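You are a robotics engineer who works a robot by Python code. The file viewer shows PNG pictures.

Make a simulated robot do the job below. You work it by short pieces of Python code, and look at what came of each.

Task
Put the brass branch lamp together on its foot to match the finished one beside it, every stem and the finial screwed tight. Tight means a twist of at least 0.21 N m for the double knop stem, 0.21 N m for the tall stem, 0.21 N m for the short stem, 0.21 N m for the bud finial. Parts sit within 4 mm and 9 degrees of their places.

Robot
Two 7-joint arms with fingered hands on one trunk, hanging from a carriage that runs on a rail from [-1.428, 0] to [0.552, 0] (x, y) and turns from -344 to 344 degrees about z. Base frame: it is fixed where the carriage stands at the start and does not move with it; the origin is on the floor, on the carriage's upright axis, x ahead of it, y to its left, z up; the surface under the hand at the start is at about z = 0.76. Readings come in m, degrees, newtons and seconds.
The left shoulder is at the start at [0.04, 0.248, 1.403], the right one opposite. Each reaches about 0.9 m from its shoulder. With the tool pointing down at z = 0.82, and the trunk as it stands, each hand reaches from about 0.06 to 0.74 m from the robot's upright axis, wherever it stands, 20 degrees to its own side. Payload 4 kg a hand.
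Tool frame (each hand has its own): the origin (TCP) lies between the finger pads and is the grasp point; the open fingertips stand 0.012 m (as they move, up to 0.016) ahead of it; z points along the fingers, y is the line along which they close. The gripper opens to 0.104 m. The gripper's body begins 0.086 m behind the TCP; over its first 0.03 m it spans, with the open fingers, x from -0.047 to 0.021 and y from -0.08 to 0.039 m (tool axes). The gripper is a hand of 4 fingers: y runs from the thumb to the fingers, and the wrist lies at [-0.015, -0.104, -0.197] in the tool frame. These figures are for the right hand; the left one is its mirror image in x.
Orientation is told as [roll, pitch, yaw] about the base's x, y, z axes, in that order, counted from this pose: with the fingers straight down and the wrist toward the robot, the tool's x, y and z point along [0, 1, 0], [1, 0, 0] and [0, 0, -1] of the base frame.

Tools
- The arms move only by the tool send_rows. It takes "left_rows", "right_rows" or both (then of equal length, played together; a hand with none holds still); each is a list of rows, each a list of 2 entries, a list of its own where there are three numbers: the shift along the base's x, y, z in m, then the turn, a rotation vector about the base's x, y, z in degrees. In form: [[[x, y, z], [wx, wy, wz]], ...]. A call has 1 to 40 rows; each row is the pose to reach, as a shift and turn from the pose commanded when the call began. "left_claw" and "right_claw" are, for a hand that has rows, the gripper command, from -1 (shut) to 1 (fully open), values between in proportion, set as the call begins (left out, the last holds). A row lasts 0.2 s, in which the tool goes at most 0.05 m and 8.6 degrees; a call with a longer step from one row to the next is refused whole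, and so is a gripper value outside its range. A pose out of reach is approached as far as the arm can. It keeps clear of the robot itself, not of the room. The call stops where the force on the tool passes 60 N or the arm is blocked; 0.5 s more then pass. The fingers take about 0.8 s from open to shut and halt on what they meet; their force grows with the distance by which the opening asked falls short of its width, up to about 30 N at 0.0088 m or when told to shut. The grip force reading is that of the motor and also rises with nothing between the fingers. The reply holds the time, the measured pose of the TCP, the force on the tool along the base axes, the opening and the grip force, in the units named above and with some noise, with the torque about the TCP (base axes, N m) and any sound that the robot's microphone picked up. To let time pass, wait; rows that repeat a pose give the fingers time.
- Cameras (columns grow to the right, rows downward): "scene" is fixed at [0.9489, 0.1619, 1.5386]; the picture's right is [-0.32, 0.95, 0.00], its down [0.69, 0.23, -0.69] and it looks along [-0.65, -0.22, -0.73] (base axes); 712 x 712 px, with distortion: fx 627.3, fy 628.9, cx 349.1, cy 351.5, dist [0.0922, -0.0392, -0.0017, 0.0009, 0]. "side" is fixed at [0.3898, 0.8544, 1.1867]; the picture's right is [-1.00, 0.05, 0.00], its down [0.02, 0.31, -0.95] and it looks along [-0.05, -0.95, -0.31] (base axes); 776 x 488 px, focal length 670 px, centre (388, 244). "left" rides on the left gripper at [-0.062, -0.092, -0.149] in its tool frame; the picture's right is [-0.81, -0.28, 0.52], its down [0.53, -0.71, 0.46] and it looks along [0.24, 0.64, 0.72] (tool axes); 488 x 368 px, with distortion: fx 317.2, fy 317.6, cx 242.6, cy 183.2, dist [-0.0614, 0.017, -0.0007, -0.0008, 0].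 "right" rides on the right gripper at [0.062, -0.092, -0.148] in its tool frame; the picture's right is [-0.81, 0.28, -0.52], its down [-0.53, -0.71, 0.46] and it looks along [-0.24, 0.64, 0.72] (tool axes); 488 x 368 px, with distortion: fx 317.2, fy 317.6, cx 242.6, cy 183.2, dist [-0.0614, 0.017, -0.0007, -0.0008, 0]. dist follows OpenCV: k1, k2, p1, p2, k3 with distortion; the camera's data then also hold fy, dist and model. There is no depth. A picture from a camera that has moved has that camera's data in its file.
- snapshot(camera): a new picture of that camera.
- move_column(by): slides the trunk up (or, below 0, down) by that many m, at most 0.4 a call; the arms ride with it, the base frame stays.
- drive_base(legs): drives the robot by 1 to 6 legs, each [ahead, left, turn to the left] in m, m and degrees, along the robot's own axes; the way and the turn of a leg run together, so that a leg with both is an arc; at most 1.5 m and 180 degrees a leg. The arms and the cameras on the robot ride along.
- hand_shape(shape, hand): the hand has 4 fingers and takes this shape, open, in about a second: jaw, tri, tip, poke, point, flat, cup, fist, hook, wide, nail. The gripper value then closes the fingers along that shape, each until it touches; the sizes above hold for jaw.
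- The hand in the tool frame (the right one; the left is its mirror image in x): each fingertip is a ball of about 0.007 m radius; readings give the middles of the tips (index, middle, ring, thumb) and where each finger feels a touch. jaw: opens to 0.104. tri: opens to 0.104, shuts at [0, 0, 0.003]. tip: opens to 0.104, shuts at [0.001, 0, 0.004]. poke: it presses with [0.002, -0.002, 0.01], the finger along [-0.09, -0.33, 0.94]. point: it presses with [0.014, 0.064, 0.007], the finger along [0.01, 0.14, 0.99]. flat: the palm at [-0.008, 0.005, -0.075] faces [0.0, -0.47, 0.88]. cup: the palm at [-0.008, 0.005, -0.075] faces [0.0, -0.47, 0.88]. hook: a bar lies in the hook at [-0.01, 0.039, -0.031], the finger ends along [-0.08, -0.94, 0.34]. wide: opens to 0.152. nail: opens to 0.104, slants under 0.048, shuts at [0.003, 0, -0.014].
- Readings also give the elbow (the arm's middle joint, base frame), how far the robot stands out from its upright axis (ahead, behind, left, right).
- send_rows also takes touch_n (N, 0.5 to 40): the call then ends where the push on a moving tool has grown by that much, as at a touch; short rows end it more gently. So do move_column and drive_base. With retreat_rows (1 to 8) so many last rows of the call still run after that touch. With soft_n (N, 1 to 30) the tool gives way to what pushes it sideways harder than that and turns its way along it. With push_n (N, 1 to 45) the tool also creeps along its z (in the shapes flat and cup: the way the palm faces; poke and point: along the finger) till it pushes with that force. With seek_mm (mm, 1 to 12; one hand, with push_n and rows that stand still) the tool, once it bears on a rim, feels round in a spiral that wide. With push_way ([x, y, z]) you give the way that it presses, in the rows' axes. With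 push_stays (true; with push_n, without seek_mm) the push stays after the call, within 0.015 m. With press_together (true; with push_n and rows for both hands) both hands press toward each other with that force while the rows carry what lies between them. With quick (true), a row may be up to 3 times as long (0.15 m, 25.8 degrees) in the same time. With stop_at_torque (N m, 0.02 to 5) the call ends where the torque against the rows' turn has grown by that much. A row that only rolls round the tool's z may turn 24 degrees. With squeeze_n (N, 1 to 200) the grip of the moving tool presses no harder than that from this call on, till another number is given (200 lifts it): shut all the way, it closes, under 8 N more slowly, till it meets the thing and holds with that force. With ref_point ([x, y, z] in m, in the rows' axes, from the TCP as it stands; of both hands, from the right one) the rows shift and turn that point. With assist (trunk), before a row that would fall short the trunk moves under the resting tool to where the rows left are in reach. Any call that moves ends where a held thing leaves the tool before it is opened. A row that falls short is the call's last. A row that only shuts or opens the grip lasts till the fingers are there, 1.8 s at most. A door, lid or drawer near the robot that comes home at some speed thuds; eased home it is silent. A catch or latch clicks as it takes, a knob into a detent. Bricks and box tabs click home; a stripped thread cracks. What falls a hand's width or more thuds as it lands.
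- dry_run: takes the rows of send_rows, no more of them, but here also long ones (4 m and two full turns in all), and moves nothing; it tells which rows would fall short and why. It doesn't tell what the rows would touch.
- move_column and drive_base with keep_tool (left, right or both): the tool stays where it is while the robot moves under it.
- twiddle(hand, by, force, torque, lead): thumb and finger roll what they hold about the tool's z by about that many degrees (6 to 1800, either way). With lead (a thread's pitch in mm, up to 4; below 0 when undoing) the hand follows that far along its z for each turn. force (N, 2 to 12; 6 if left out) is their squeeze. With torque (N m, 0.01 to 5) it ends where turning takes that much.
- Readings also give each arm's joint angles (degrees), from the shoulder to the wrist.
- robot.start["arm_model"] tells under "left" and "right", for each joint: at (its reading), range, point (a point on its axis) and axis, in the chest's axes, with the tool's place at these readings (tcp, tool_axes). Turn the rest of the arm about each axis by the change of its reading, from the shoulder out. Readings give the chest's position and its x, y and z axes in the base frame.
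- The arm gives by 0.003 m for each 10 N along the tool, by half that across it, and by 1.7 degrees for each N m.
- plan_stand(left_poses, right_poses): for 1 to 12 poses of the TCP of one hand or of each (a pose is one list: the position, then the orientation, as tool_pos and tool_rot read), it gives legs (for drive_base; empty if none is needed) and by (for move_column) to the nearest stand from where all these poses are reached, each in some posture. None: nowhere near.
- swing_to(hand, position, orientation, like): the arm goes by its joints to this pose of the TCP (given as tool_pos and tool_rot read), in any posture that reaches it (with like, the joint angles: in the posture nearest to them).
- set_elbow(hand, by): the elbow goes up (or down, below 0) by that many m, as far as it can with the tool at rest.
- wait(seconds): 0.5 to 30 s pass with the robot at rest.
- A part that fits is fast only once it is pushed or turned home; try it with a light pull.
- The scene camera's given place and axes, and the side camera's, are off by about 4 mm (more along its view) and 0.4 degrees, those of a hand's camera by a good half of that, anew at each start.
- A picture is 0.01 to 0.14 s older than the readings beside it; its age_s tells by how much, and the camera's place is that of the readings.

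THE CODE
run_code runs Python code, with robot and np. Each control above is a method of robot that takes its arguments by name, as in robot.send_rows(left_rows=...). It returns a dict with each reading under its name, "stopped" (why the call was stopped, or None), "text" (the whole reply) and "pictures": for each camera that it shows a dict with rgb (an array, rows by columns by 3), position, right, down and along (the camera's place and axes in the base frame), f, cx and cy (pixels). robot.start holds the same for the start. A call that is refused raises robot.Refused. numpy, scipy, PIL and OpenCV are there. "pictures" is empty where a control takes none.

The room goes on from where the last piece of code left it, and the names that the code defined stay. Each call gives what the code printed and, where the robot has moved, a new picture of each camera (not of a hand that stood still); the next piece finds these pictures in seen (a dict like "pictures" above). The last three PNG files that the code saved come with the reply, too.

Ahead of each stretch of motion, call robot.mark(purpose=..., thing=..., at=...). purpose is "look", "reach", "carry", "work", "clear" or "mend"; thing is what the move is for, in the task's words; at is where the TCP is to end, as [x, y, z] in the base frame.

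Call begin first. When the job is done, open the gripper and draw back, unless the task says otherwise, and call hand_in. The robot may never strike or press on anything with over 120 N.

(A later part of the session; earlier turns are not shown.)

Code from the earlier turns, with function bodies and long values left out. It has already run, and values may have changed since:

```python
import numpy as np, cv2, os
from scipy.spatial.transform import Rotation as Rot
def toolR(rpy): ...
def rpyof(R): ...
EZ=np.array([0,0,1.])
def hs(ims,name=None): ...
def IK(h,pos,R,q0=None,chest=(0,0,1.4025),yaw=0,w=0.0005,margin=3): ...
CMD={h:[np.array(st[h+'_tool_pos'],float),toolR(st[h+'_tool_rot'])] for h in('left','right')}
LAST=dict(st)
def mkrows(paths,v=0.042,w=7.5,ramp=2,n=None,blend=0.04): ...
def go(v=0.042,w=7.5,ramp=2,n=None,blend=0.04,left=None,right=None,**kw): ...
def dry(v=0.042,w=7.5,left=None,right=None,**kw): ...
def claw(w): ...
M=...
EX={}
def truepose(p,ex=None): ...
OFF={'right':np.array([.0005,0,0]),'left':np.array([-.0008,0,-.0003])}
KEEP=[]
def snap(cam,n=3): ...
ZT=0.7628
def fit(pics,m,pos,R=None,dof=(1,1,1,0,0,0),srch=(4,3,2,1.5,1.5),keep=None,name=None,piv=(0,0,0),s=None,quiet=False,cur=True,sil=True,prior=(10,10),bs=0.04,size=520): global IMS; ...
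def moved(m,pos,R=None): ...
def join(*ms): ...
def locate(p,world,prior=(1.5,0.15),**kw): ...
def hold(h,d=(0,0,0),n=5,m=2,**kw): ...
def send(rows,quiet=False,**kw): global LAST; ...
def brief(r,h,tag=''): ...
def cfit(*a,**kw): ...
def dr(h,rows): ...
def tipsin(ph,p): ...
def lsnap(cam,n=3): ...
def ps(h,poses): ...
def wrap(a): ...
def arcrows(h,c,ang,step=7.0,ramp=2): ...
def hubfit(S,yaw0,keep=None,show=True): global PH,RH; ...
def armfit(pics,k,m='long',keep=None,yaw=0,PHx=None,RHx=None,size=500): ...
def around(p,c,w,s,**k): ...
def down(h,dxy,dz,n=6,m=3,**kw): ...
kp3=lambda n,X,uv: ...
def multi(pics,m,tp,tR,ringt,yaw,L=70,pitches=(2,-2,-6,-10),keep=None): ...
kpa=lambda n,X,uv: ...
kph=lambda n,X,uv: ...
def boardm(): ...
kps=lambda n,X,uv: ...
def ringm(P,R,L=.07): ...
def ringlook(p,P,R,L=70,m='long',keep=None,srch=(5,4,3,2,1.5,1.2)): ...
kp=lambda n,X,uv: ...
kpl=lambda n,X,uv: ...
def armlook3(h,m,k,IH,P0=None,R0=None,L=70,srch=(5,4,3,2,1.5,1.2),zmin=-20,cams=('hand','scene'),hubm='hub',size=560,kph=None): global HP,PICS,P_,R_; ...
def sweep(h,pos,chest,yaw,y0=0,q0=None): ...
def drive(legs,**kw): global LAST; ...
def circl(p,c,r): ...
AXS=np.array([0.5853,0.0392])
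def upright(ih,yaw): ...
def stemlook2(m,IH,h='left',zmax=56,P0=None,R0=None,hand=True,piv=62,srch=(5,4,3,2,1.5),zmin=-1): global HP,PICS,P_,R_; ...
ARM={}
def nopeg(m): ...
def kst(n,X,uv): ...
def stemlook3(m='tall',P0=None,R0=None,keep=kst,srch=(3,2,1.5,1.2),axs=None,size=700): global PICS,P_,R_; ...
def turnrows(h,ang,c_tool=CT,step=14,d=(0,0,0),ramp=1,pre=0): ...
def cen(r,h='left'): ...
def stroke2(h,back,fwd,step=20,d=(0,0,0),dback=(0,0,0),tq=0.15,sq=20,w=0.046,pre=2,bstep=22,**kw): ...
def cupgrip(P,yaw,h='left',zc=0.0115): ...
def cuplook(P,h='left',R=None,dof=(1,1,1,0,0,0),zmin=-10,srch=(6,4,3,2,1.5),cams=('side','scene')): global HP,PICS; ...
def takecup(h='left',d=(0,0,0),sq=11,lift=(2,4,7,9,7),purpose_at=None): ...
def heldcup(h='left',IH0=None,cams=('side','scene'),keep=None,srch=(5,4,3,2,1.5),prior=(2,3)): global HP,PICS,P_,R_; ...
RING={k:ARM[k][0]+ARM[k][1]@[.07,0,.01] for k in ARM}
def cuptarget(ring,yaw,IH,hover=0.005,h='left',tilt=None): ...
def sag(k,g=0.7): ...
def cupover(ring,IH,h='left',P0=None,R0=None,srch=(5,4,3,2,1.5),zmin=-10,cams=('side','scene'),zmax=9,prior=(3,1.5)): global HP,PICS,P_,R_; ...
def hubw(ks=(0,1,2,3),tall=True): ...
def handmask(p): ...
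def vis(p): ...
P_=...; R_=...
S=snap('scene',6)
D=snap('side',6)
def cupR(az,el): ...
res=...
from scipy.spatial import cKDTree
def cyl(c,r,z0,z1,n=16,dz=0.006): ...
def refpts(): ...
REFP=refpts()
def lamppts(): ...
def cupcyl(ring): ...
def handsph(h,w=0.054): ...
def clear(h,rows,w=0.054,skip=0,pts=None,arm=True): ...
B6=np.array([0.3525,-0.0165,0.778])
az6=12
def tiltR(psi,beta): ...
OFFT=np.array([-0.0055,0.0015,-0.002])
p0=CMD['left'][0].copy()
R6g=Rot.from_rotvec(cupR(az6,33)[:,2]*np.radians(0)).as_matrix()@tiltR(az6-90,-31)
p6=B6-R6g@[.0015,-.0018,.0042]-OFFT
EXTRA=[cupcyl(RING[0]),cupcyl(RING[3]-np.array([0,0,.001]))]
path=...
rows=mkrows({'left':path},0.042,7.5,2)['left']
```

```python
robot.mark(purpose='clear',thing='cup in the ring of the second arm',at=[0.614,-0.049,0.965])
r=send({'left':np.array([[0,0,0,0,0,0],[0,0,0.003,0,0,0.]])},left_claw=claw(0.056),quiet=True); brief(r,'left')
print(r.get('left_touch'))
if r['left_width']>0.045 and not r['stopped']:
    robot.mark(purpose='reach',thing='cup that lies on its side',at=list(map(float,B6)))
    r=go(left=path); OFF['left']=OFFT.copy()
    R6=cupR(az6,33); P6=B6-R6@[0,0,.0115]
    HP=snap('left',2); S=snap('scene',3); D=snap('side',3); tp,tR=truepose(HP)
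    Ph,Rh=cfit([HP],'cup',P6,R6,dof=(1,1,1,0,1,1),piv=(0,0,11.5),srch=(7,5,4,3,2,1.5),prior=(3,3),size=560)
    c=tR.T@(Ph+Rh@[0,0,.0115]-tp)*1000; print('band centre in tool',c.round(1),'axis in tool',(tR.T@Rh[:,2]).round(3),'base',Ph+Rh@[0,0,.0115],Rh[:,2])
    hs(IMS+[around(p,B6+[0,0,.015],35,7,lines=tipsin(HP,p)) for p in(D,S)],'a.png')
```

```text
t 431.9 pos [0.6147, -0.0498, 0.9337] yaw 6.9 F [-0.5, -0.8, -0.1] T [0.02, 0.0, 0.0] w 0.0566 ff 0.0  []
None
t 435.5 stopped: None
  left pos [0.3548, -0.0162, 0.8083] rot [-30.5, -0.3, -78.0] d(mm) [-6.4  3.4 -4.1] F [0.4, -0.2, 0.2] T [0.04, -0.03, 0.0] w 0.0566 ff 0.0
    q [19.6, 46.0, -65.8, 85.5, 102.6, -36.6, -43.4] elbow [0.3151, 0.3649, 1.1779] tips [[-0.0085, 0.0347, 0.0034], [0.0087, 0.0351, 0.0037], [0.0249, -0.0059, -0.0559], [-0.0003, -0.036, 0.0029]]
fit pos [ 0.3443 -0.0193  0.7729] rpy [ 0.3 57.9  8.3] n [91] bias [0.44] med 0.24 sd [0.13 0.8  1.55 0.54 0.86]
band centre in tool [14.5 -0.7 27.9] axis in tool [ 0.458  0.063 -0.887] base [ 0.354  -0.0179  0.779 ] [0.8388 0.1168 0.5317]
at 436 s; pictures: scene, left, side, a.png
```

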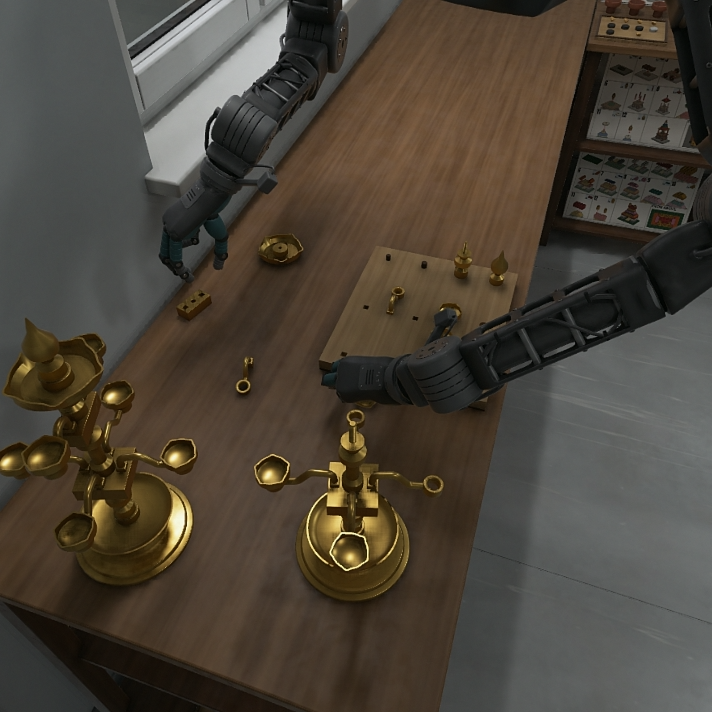

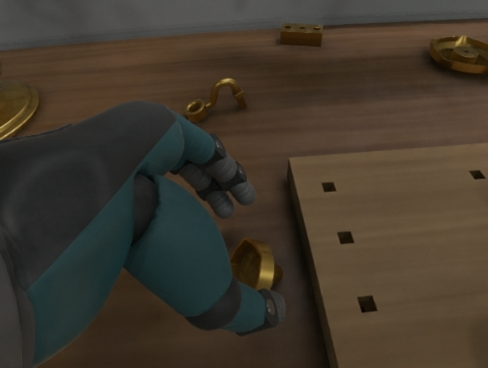

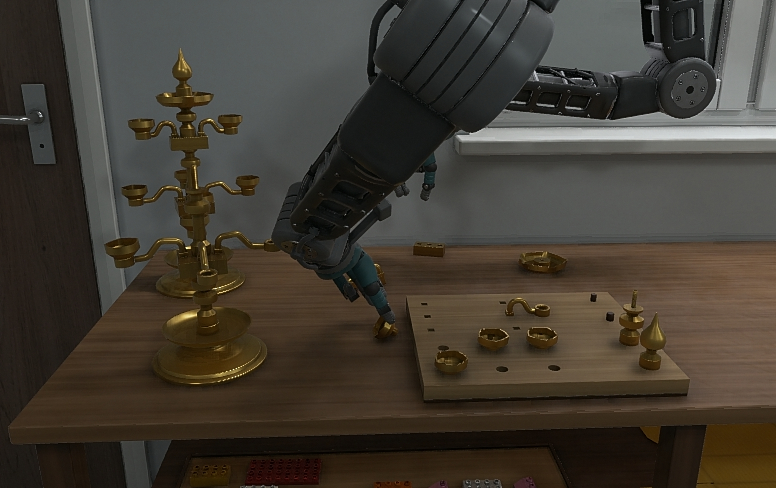

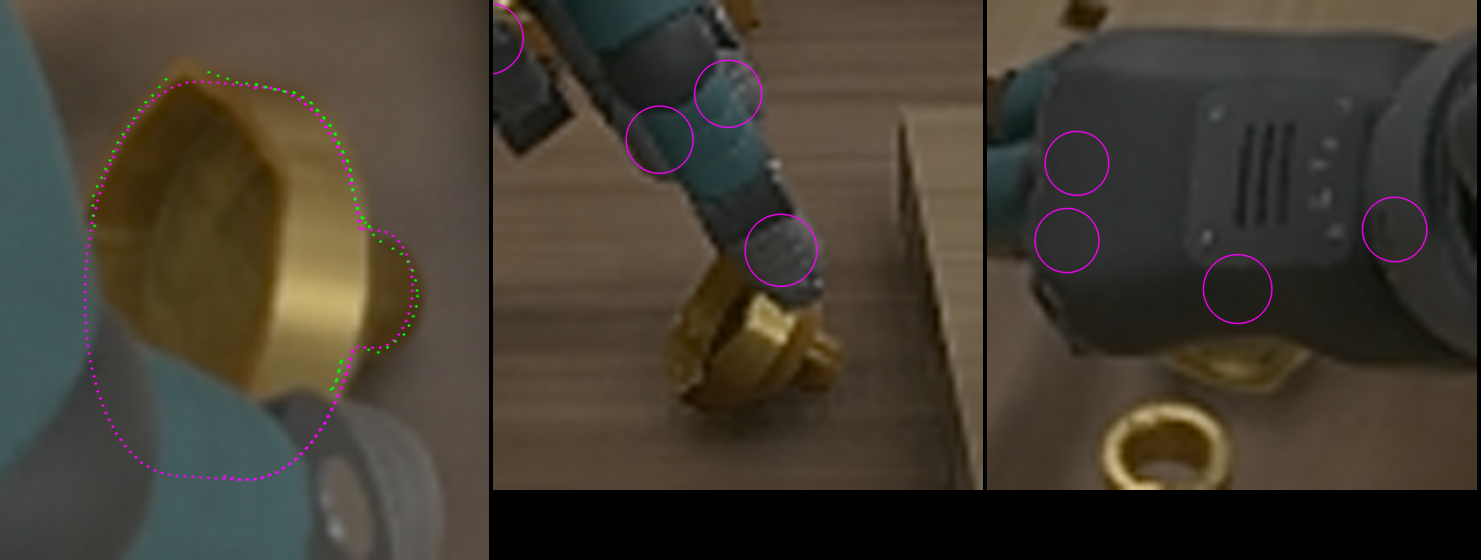

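```python
d=tR@(c-np.array([1.5,-1.8,4.2])); print(d)
n=5; w_=np.linspace(1,0.22,n); s=np.cumsum(w_)/w_.sum(); s2=np.minimum(1,np.arange(1,n+1)/3)
rows=np.zeros((n,6)); rows[:,2]=-0.0262*s; rows[:,0]=d[0]*0.9/1000*s2; rows[:,1]=d[1]*0.8/1000*s2; rows[:,5]=-3*s2
r=send({'left':rows})
HP=snap('left',2); S=snap('scene',3); D=snap('side',3); tp,tR=truepose(HP)
Ph,Rh=cfit([HP],'cup',Ph,Rh,dof=(1,1,1,0,1,1),piv=(0,0,11.5),srch=(7,5,4,3,2,1.5),prior=(2,2),size=560)
c=tR.T@(Ph+Rh@[0,0,.0115]-tp)*1000; print('band centre in tool',c.round(1),'axis in tool',(tR.T@Rh[:,2]).round(3),'base',Ph+Rh@[0,0,.0115],Rh[:,2])
hs(IMS+[around(D,B6,30,9,lines=tipsin(HP,D)),around(HP,B6,70,4)],'a.png');
```

```text
[ -0.588   -1.4238 -26.9988]
t 436.9 stopped: None
  left pos [0.3545, -0.0196, 0.7818] rot [-30.4, -0.3, -81.2] d(mm) [-6.2  1.1 -4.4] F [0.8, 0.0, 0.3] T [0.01, 0.0, 0.01] w 0.0566 ff 0.0
    q [19.6, 41.2, -65.1, 78.0, 104.2, -40.1, -50.2] elbow [0.3096, 0.3426, 1.1597] tips [[-0.0085, 0.0347, 0.0034], [0.0087, 0.0351, 0.0037], [0.0249, -0.0059, -0.0559], [-0.0003, -0.036, 0.0029]]
fit pos [ 0.3425 -0.0174  0.7724] rpy [ 0.7 59.6  6.8] n [117] bias [-1.51] med 0.19 sd [0.11 0.55 1.02 0.41 0.55]
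band centre in tool [ 0.9 -3.3  6.3] axis in tool [ 0.487  0.046 -0.872] base [ 0.3523 -0.0164  0.7783] [0.8576 0.0894 0.5065]
at 437 s; pictures: scene, left, side, a.png
```

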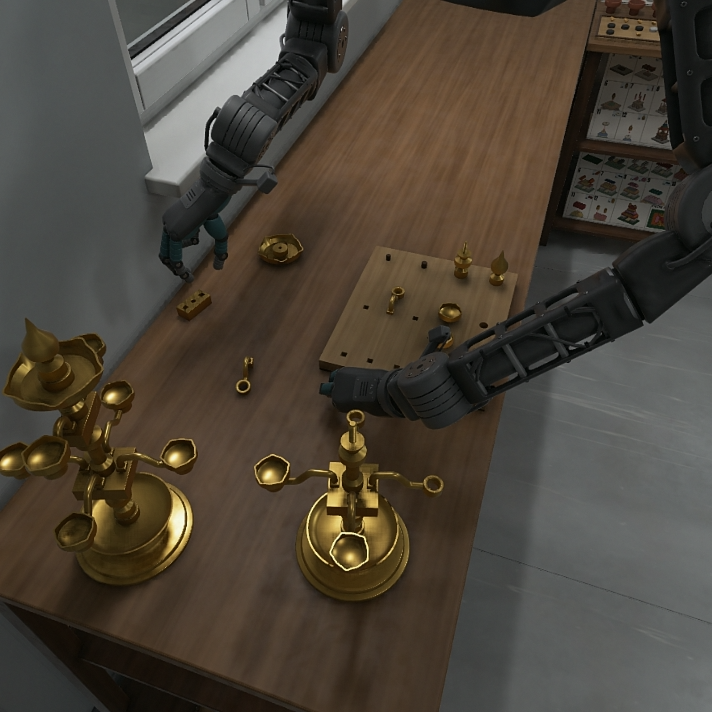

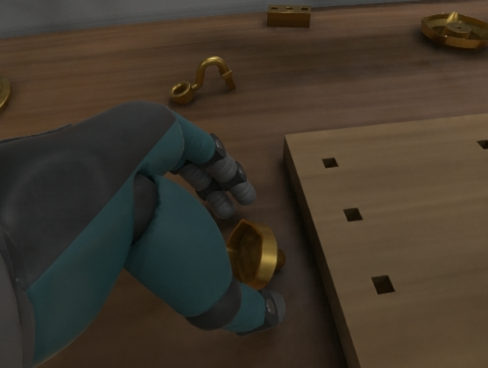

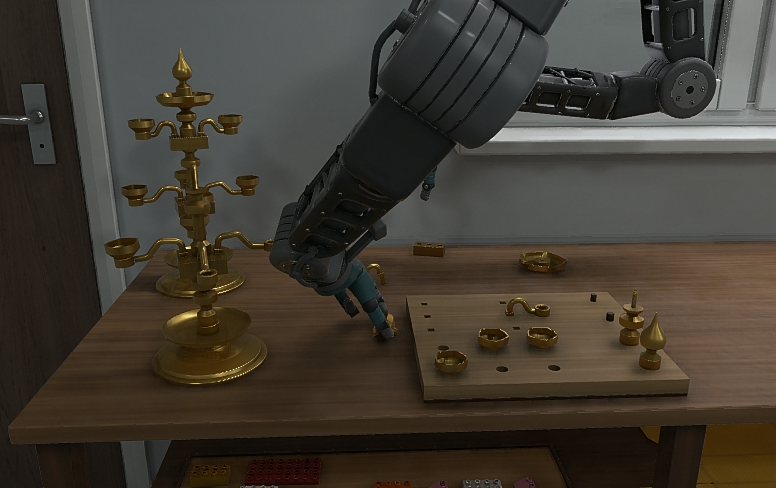

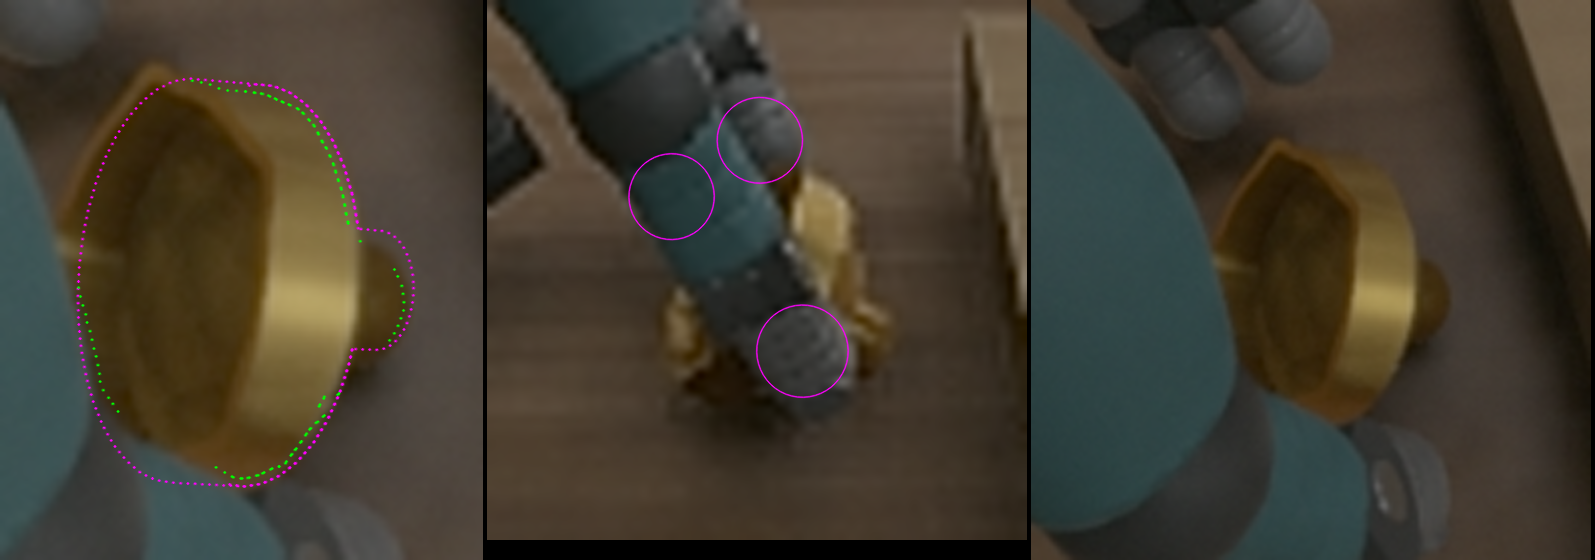

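```python
r=hold('left',(-1.0,0.7,-0.7),n=4,m=1,squeeze_n=11,left_claw=-1)
print(cen(r))
HP=snap('left',2); D=snap('side',3); tp,tR=truepose(HP)
Ph,Rh=cfit([HP],'cup',Ph,Rh,dof=(1,1,1,1,1,1),piv=(0,0,11.5),srch=(7,5,4,3,2,1.5),prior=(2,5),size=560)
c=tR.T@(Ph+Rh@[0,0,.0115]-tp)*1000; print('band centre in tool',c.round(1),'axis in tool',(tR.T@Rh[:,2]).round(3),'base',Ph+Rh@[0,0,.0115],Rh[:,2])
hs(IMS+[around(D,B6,30,9,lines=tipsin(HP,D)),around(HP,B6,70,4)],'a.png');
```

```text
t 438.4 stopped: None
  left pos [0.3533, -0.0188, 0.7831] rot [-30.4, -0.3, -81.2] d(mm) [-6.4  1.2 -2.4] F [0.0, -0.3, 1.1] T [0.02, -0.02, -0.03] w 0.031 ff 11.1
    q [19.5, 41.3, -65.1, 78.1, 104.3, -40.1, -50.3] elbow [0.3074, 0.3473, 1.1576] tips [[-0.0093, 0.0198, 0.0049], [0.0088, 0.0222, 0.0042], [0.0252, -0.0066, -0.0578], [0.0004, -0.0251, 0.0029]]
  | left_mean force: [-0.08, -0.11, -0.01]
  | left_touch: [[-0.0057, 0.0174, 0.0057], [0.0089, 0.0171, 0.0027], -, [0.0001, -0.0208, 0.0028]]
  | right_mean force: [-0.21, 0.17, 0.19]
[[ 1.2 -1.1 19.7]
 [ 2.7 -1.1 24.1]]
fit pos [ 0.3437 -0.0171  0.772 ] rpy [-0.2 56.3  5.9] n [95] bias [0.14] med 0.27 sd [0.14 0.58 1.01 2.14 0.54 1.39]
band centre in tool [ 2.1 -2.6  4.7] axis in tool [ 0.436  0.041 -0.899] base [ 0.3532 -0.0161  0.7784] [0.8273 0.0893 0.5546]
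at 438 s; pictures: scene, left, side, a.png
```

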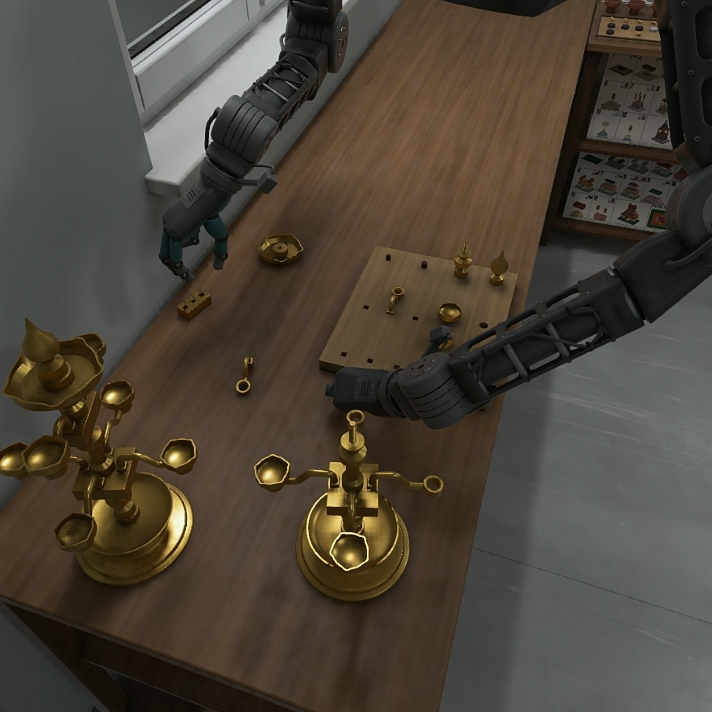

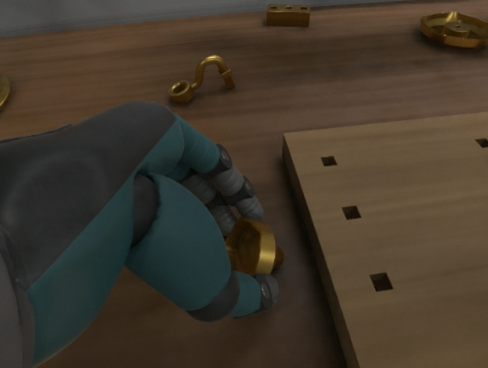

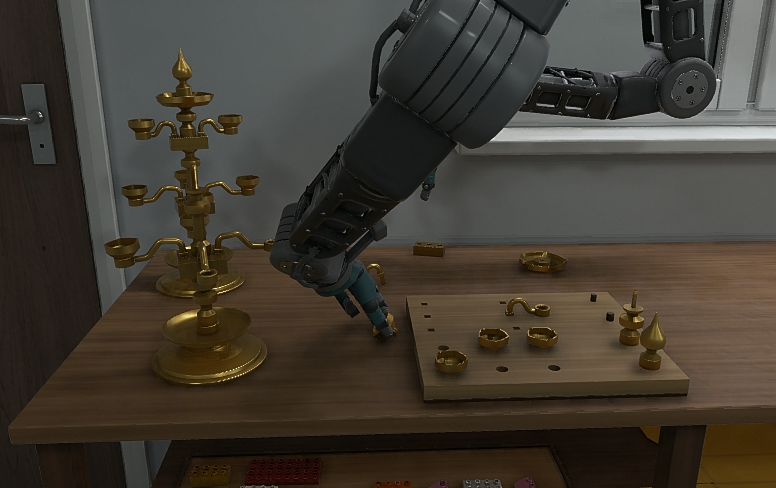

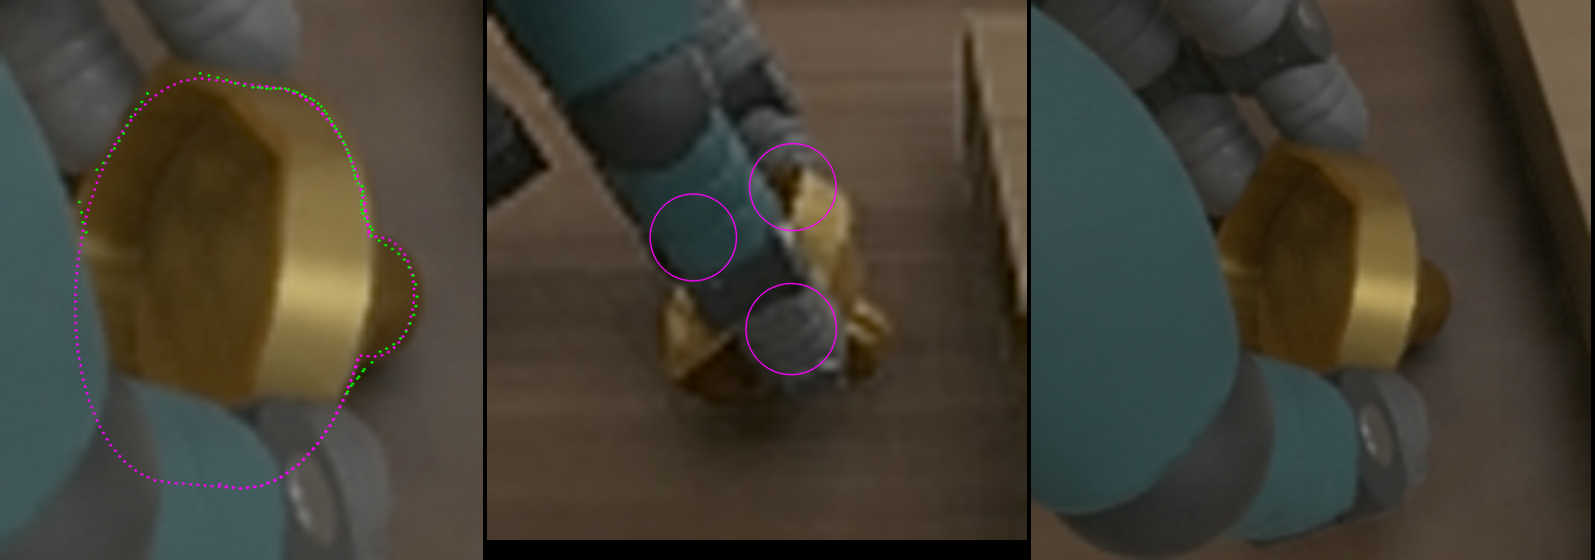

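```python
ax=np.array([0.44,0.035,-0.897]); ax/=np.linalg.norm(ax)
xx=np.cross([0,1,0],ax); xx/=np.linalg.norm(xx); Rih=np.c_[xx,np.cross(ax,xx),ax]
IH6=(np.array([.0018,-.0016,.0045])-ax*.0115,Rih)
def upright2(ih,yaw):
    R=toolR((0,0,yaw)); z=R@ih[1][:,2]; a=np.cross(z,EZ); n=np.linalg.norm(a); return Rot.from_rotvec(a/n*np.arctan2(n,z[2])).as_matrix()@R if n>1e-9 else R
ring=np.array(RING[2]); Rt=sag(2)@upright2(IH6,-58)
OFF['left']=np.array([-0.0066,0.002,-0.0035])
pt=ring+[0,0,0.009+0.008]-Rt@IH6[0]-OFF['left']
p0=CMD['left'][0].copy(); print(pt,rpyof(Rt))
path=[(p0+[0,0,0.022],None,0.012),(np.array([0.395,-0.008,0.90]),(0,0,-72),0.06),(pt+[-0.03,-0.004,0.022],tiltR(-60,22),0.03),(pt+[0,0,0.012],Rt,0.008),(pt,Rt)]
rows=mkrows({'left':path},0.036,6.5,3)['left']; print((p0+rows[:,:3]).round(3))
t=dr('left',rows); o=clear('left',rows,w=0.03)
if 'every row' in t and o[:,0].min()>3:
    robot.mark(purpose='carry',thing='cup into the ring of the third arm',at=list(map(float,pt+OFF['left']-[0,0,.017])))
    r=send({'left':rows})
    tip=cupover(ring,IH6,zmax=16,prior=(3,3))
```

```text
[0.502  0.0088 0.9505] [ 27.7645  -0.9649 -58.508 ]
[[ 0.36  -0.02   0.794]
 [ 0.362 -0.019  0.811]
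 [ 0.367 -0.018  0.825]
 [ 0.373 -0.015  0.843]
 [ 0.38  -0.013  0.861]
 [ 0.389 -0.011  0.879]
 [ 0.4   -0.008  0.897]
 [ 0.413 -0.005  0.915]
 [ 0.43  -0.002  0.932]
 [ 0.448  0.001  0.95 ]
 [ 0.469  0.004  0.965]
 [ 0.488  0.007  0.967]
 [ 0.501  0.009  0.959]
 [ 0.502  0.009  0.95 ]]
14 every row is in reach
lamp [21 25 34 42 53 59 58 61 45 36 39 36 26 19] 
  by [35 35 32 32 31 17 18 18  8  8  8  0  0  0] 
 ref 146.0 wall 375.0 q [ 10.  50. -50. 120.  -3. -59.  24.]
t 441.8 stopped: None
  left pos [0.4938, 0.0099, 0.9475] rot [28.0, -1.1, -58.9] d(mm) [-8.2  1.1 -3. ] F [-0.1, -0.3, -0.6] T [0.0, 0.01, -0.02] w 0.0277 ff 10.9
    q [15.8, 53.2, -57.6, 120.8, -2.6, -59.9, 29.6] elbow [0.3071, 0.4011, 1.1999] tips [[-0.0086, 0.017, 0.0045], [0.0095, 0.0213, 0.0048], [0.0256, -0.0039, -0.0651], [0.0004, -0.0251, 0.0029]]
  | left_touch: [[-0.006, 0.0134, 0.0057], [0.0093, 0.0174, 0.004], -, [0.0002, -0.0201, 0.0032]]
  chest [0.0007, -0.0011, 1.4007]
peg tip - ring top mm [-0.29  0.21  8.43] lean [-3.4 -3.3]
at 442 s; pictures: scene, left, side, a.png
```

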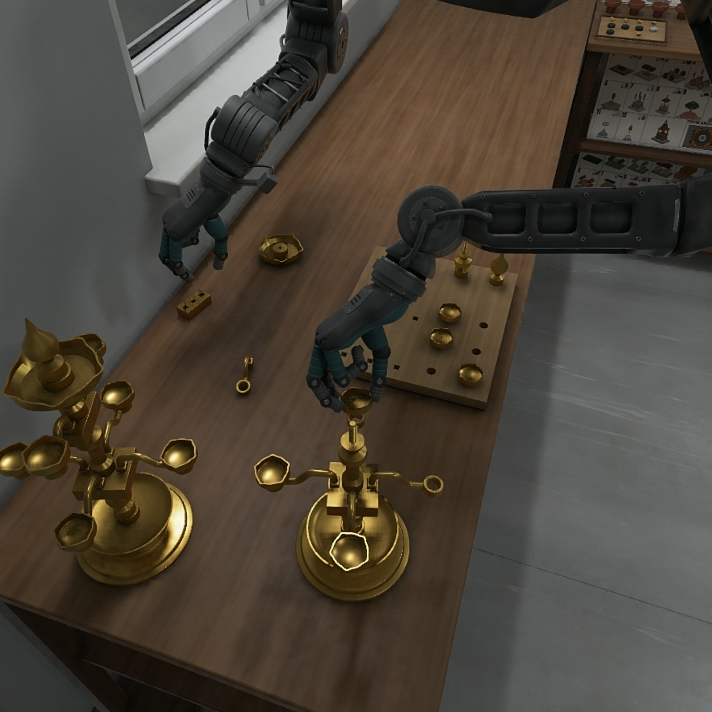

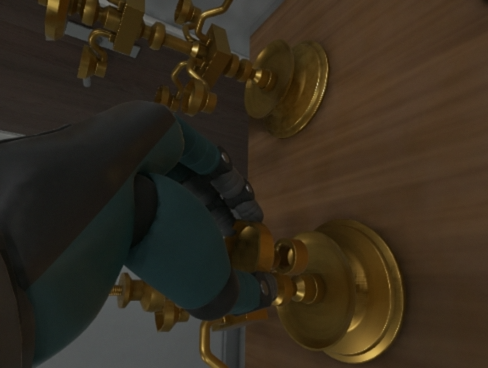

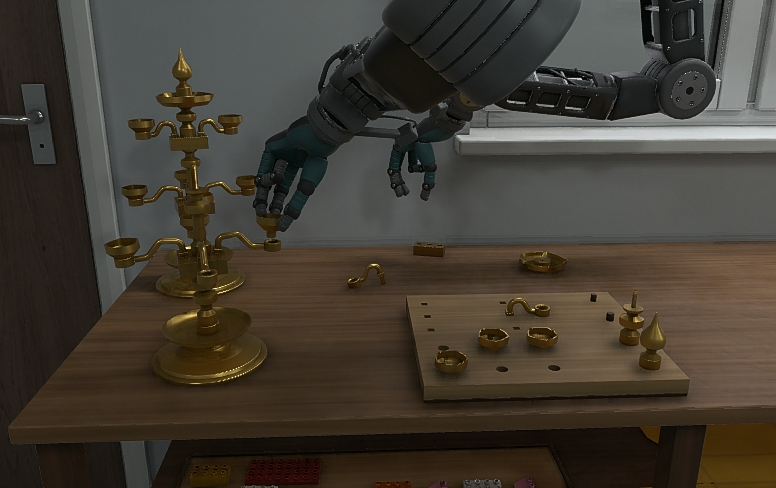

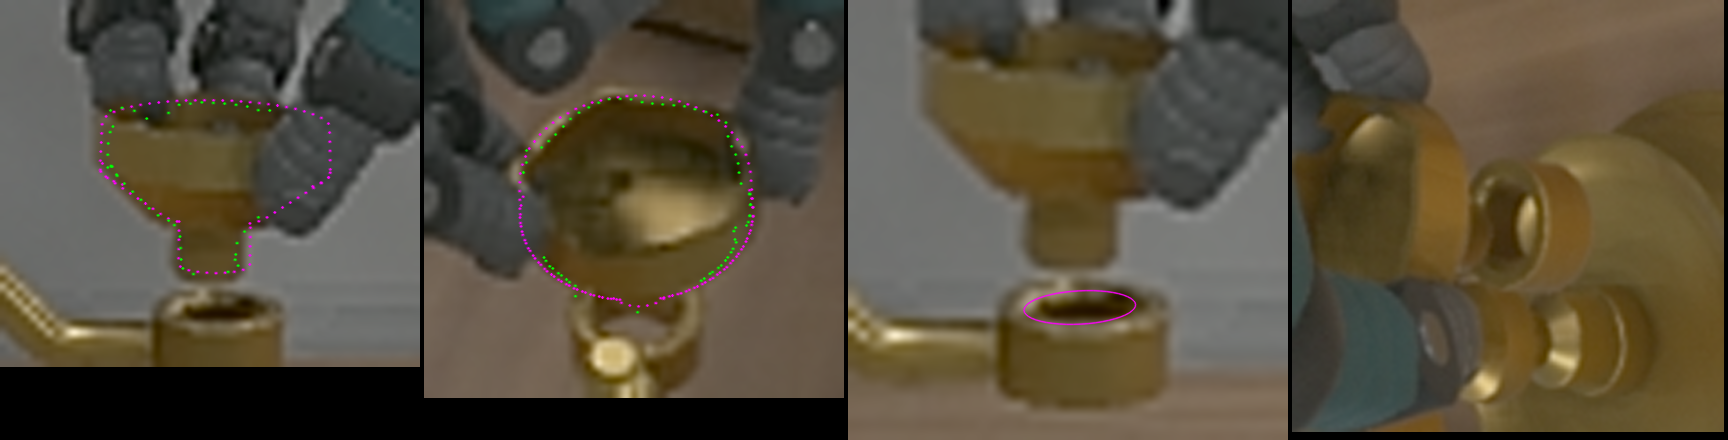

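```python
PICS=[lsnap('side',8),snap('scene',8)]; HP=snap('left',4)
W=join(hubw(),moved('cup',RING[0]),moved('tray',np.r_[AXS,0.8]) ) if False else hubw()
locate(HP,W,prior=(3,0.3),srch=(7,5,4,3,2,1.5),size=600,keep=vis(HP)); A=IMS[:1]
tp,tR=truepose(HP); print('by IH',np.round((tp+tR@IH6[0]+tR@IH6[1]@[0,0,-.009]-ring)*1000,1))
for kp in(lambda n,X,uv:(X[:,2]<8),lambda n,X,uv:(X[:,2]<16)):
    Pq,Rq=cfit(PICS+[HP],'cup',P_,R_,dof=(1,1,1,1,1,0),piv=(0,0,4),srch=(3,2,1.5),prior=(3,3),size=420,keep=kp)
    print(np.round((Pq+Rq@[0,0,-.009]-ring)*1000,2),'lean',np.round(np.degrees(Rq[:2,2]),1))
print('ring lean',np.degrees(ARM[2][1][:2,2]))
hs(A+IMS,'a.png');
```

```text
hand true-cmd mm [-7.6  0.7 -3.9] true-read [ 0.6 -0.4 -0.9] rot [0.61 0.28 0.29]
by IH [-0.9 -0.8  7.7]
fit pos [0.4979 0.0146 0.9322] rpy [  -1.4    5.6 -148.5] n [25, 32, 38] bias [-0.86 -1.2  -1.02] med 0.21 sd [0.31 0.4  0.37 1.26 0.99]
[0.56 0.82 7.91] lean [-4.  -4.1]
fit pos [0.4973 0.0144 0.9327] rpy [  -0.5    6.1 -148.4] n [42, 61, 56] bias [-0.52 -0.57 -1.44] med 0.23 sd [0.17 0.23 0.17 0.93 0.74]
[0.13 0.57 8.46] lean [-4.9 -3.7]
ring lean [-1.2135 -2.489 ]
at 442 s; pictures: a.png
```

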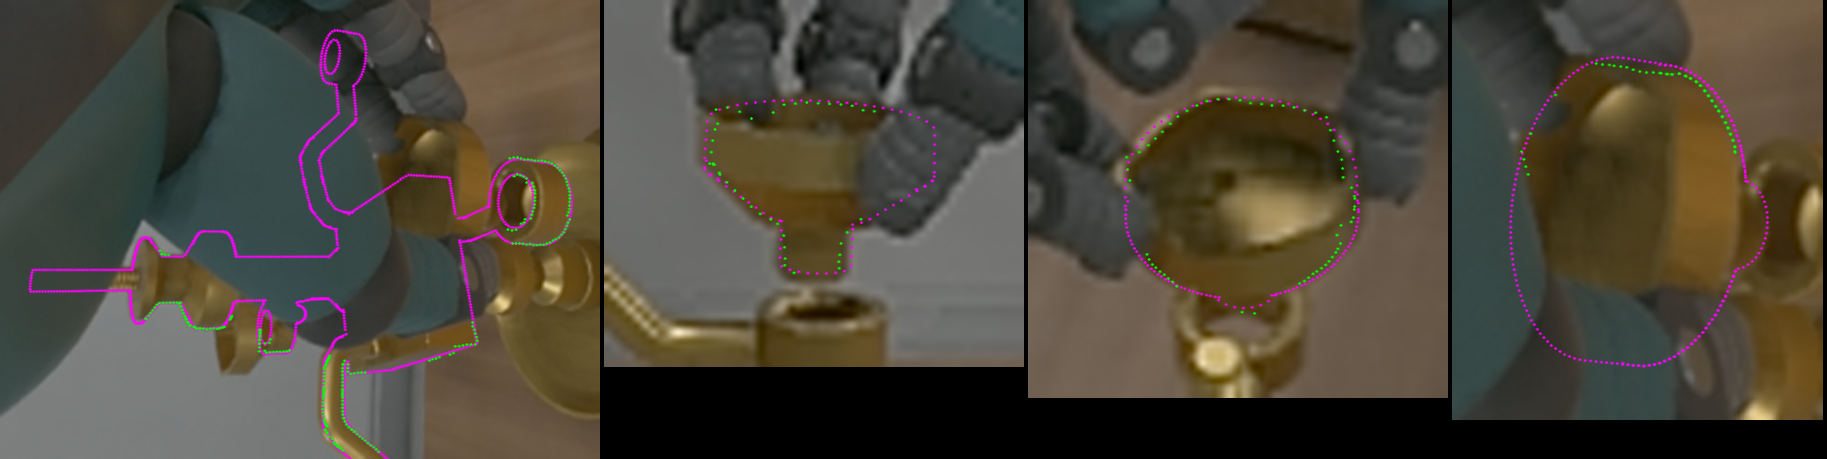

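```python
tip=Pq+Rq@[0,0,-.009]; rv=np.array([-0.8,2.3,0]); arm_=CMD['left'][0]+OFF['left']-tip
sh=Rot.from_rotvec(np.radians(rv)).as_matrix()@arm_-arm_+np.array([-0.0007,-0.0003,0])
m=2; n=7; rows=np.zeros((m+n,6)); s=np.array([0.55,1])
rows[:m,:3]=np.outer(s,sh+[0,0,-0.005]); rows[:m,3:]=np.outer(s,rv); rows[m:]=rows[m-1]; rows[m:,2]-=np.arange(1,n+1)/n*0.0125
z0=CMD['left'][0][2]
r=send({'left':rows},touch_n=3); print('went down',round((z0-CMD['left'][0][2])*1000,1))
tip=cupover(ring,IH6,zmax=16,zmin=1,prior=(3,3))
```

```text
t 443.4 stopped: stopped in row 6 (left hand): the force on the tool changed by as much as was asked; the commanded pose now lies on the row's line, as far along as the tool got
  left pos [0.4963, 0.0108, 0.9412] rot [25.9, -0.5, -58.9] d(mm) [-6.   2.  -2.6] F [-0.4, -0.5, 1.2] T [0.02, -0.02, 0.04] w 0.0287 ff 10.9
    q [16.2, 53.4, -57.2, 119.4, 0.3, -57.9, 29.1] elbow [0.3072, 0.401, 1.1987] tips [[-0.0086, 0.017, 0.0045], [0.0086, 0.0206, 0.0039], [0.0256, -0.0039, -0.0651], [0.0016, -0.0252, 0.0035]]
  | left_touch: [[-0.0055, 0.0134, 0.005], [0.0081, 0.0169, 0.003], -, [0.0013, -0.0201, 0.0025]]
went down 6.6
peg tip - ring top mm [0.66 0.61 1.59] lean [ 1.6 -2.1]
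at 444 s; pictures: scene, left, side, a.png
```

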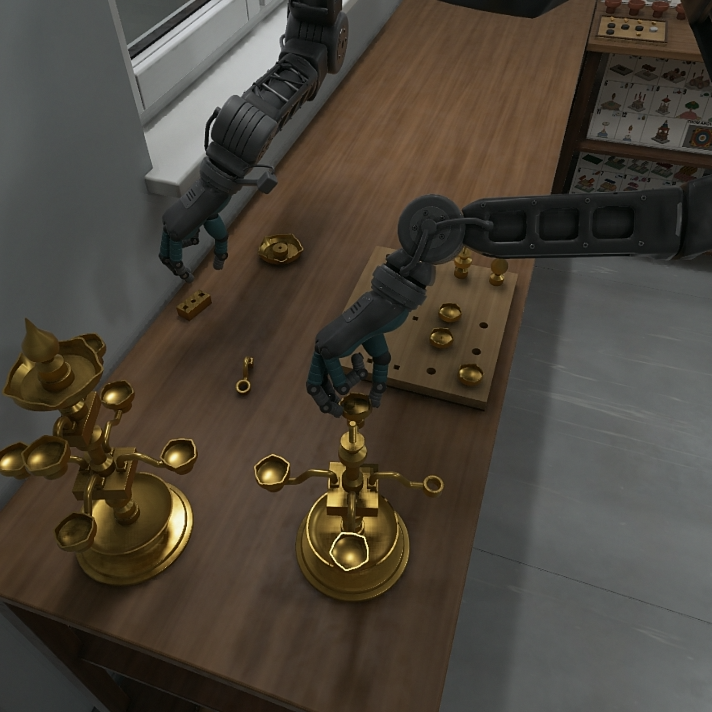

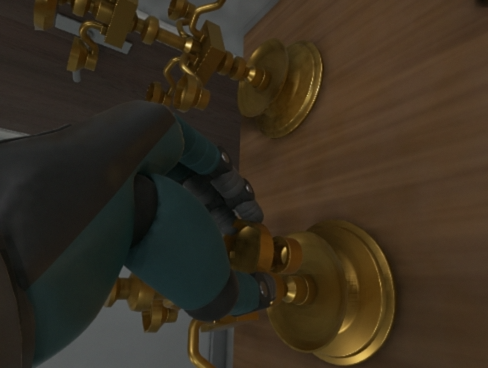

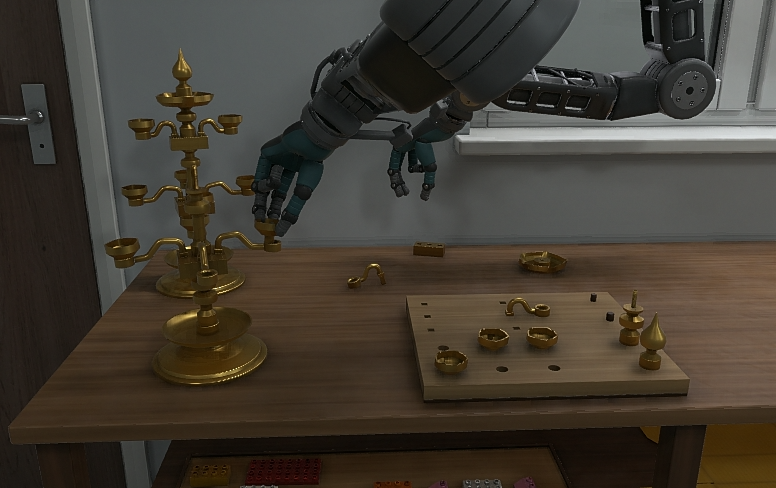

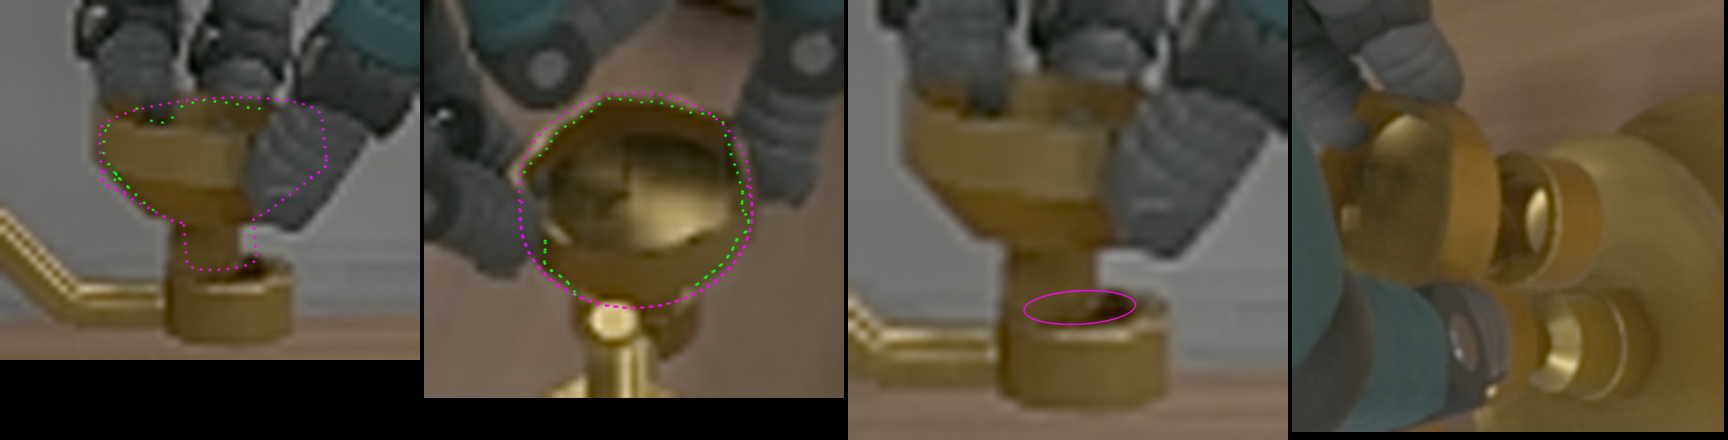

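```python
PICS=[lsnap('side',8),snap('scene',8)]; ex=EX[id(KEEP[-6])] if False else None
HP=snap('left',4)
locate(HP,hubw(),prior=(3,0.3),srch=(7,5,4,3,2,1.5),size=600,keep=vis(HP)); A=IMS[:1]
tp,tR=truepose(HP); print('by IH',np.round((tp+tR@IH6[0]+tR@IH6[1]@[0,0,-.009]-ring)*1000,1))
Pq,Rq=cfit(PICS,'cup',ring+[0.004,0.001,0.009],np.eye(3),dof=(1,1,1,1,1,0),piv=(0,0,4),srch=(3,2,1.5),prior=(3,3),size=420,keep=lambda n,X,uv:(X[:,2]>-5))
print(np.round((Pq+Rq@[0,0,-.009]-ring)*1000,2),'lean',np.round(np.degrees(Rq[:2,2]),1))
hs(IMS+[around(HP,ring,40,6,gain=1.6,lines=circl(HP,ring,.0072)+circl(HP,Pq+Rq@[0,0,-.009],.006))],'a.png');
```

```text
hand true-cmd mm [-4.   1.6 -5.2] true-read [ 2.  -0.4 -2.6] rot [0.64 0.07 0.33]
by IH [ 2.2 -0.1 -0.4]
fit pos [0.4988 0.0142 0.9258] rpy [ 1.8 -0.4 -0. ] n [31, 63] bias [-0.75 -1.03] med 0.3 sd [0.32 0.29 0.37 1.17 1.3 ]
[0.92 0.14 1.47] lean [-0.4 -1.8]
at 450 s; pictures: a.png
```

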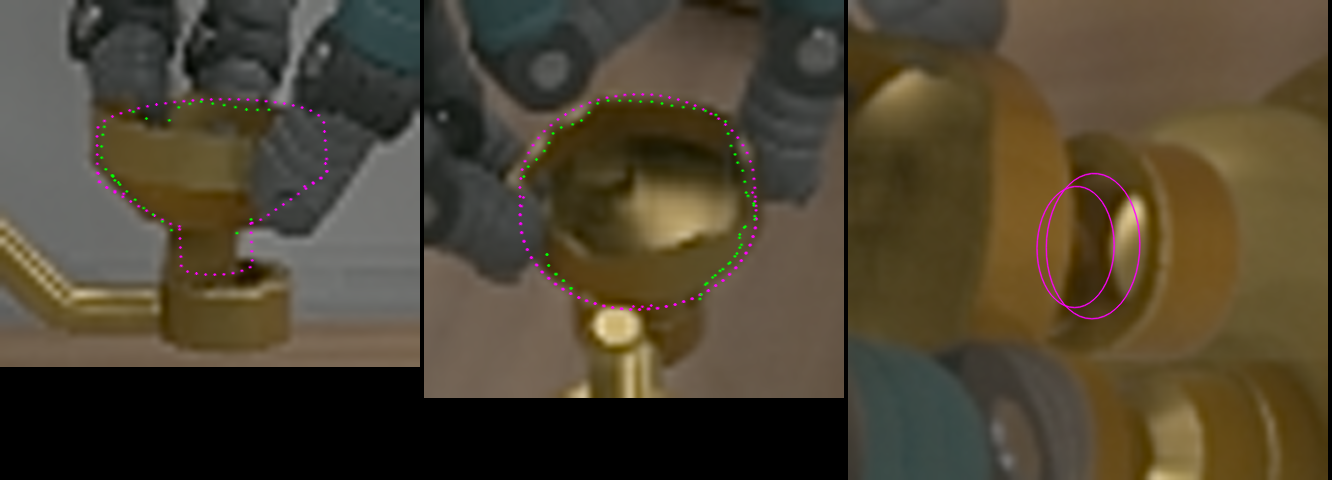

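```python
r=hold('left',(-3.0,-0.4,0.3),n=1,m=2)
PICS=[lsnap('side',8),snap('scene',4)]; HP=snap('left',3)
locate(HP,hubw(),prior=(3,0.3),srch=(7,5,4,3,2,1.5),size=600,keep=vis(HP))
tp,tR=truepose(HP); print('by IH',np.round((tp+tR@IH6[0]+tR@IH6[1]@[0,0,-.009]-ring)*1000,1))
hs([around(PICS[0],ring+[0,0,.006],18,15,gain=1.6),around(HP,ring,40,6.7,gain=1.8),around(PICS[1],ring+[0,0,.01],25,10.8,gain=1.6)],'a.png');
```

```text
t 455.3 stopped: None
  left pos [0.493, 0.0115, 0.9414] rot [25.9, -0.5, -58.9] d(mm) [-6.3  3.1 -2.7] F [1.1, 0.8, -0.7] T [0.0, -0.02, -0.01] w 0.0282 ff 11.0
    q [15.7, 53.7, -57.2, 120.0, -0.1, -58.2, 29.5] elbow [0.31, 0.401, 1.2015] tips [[-0.0086, 0.017, 0.0045], [0.0091, 0.0219, 0.0037], [0.0256, -0.0039, -0.0651], [0.0002, -0.0255, 0.0025]]
  | left_touch: [[-0.0062, 0.0135, 0.0047], [0.0089, 0.0164, 0.003], -, [0.0006, -0.0194, 0.0026]]
hand true-cmd mm [-5.4  3.3 -5.2] true-read [ 0.9  0.2 -2.5] rot [ 0.67 -0.07  0.14]
by IH [-2.1  1.2 -0.2]
at 455 s; pictures: scene, left, side, a.png
```

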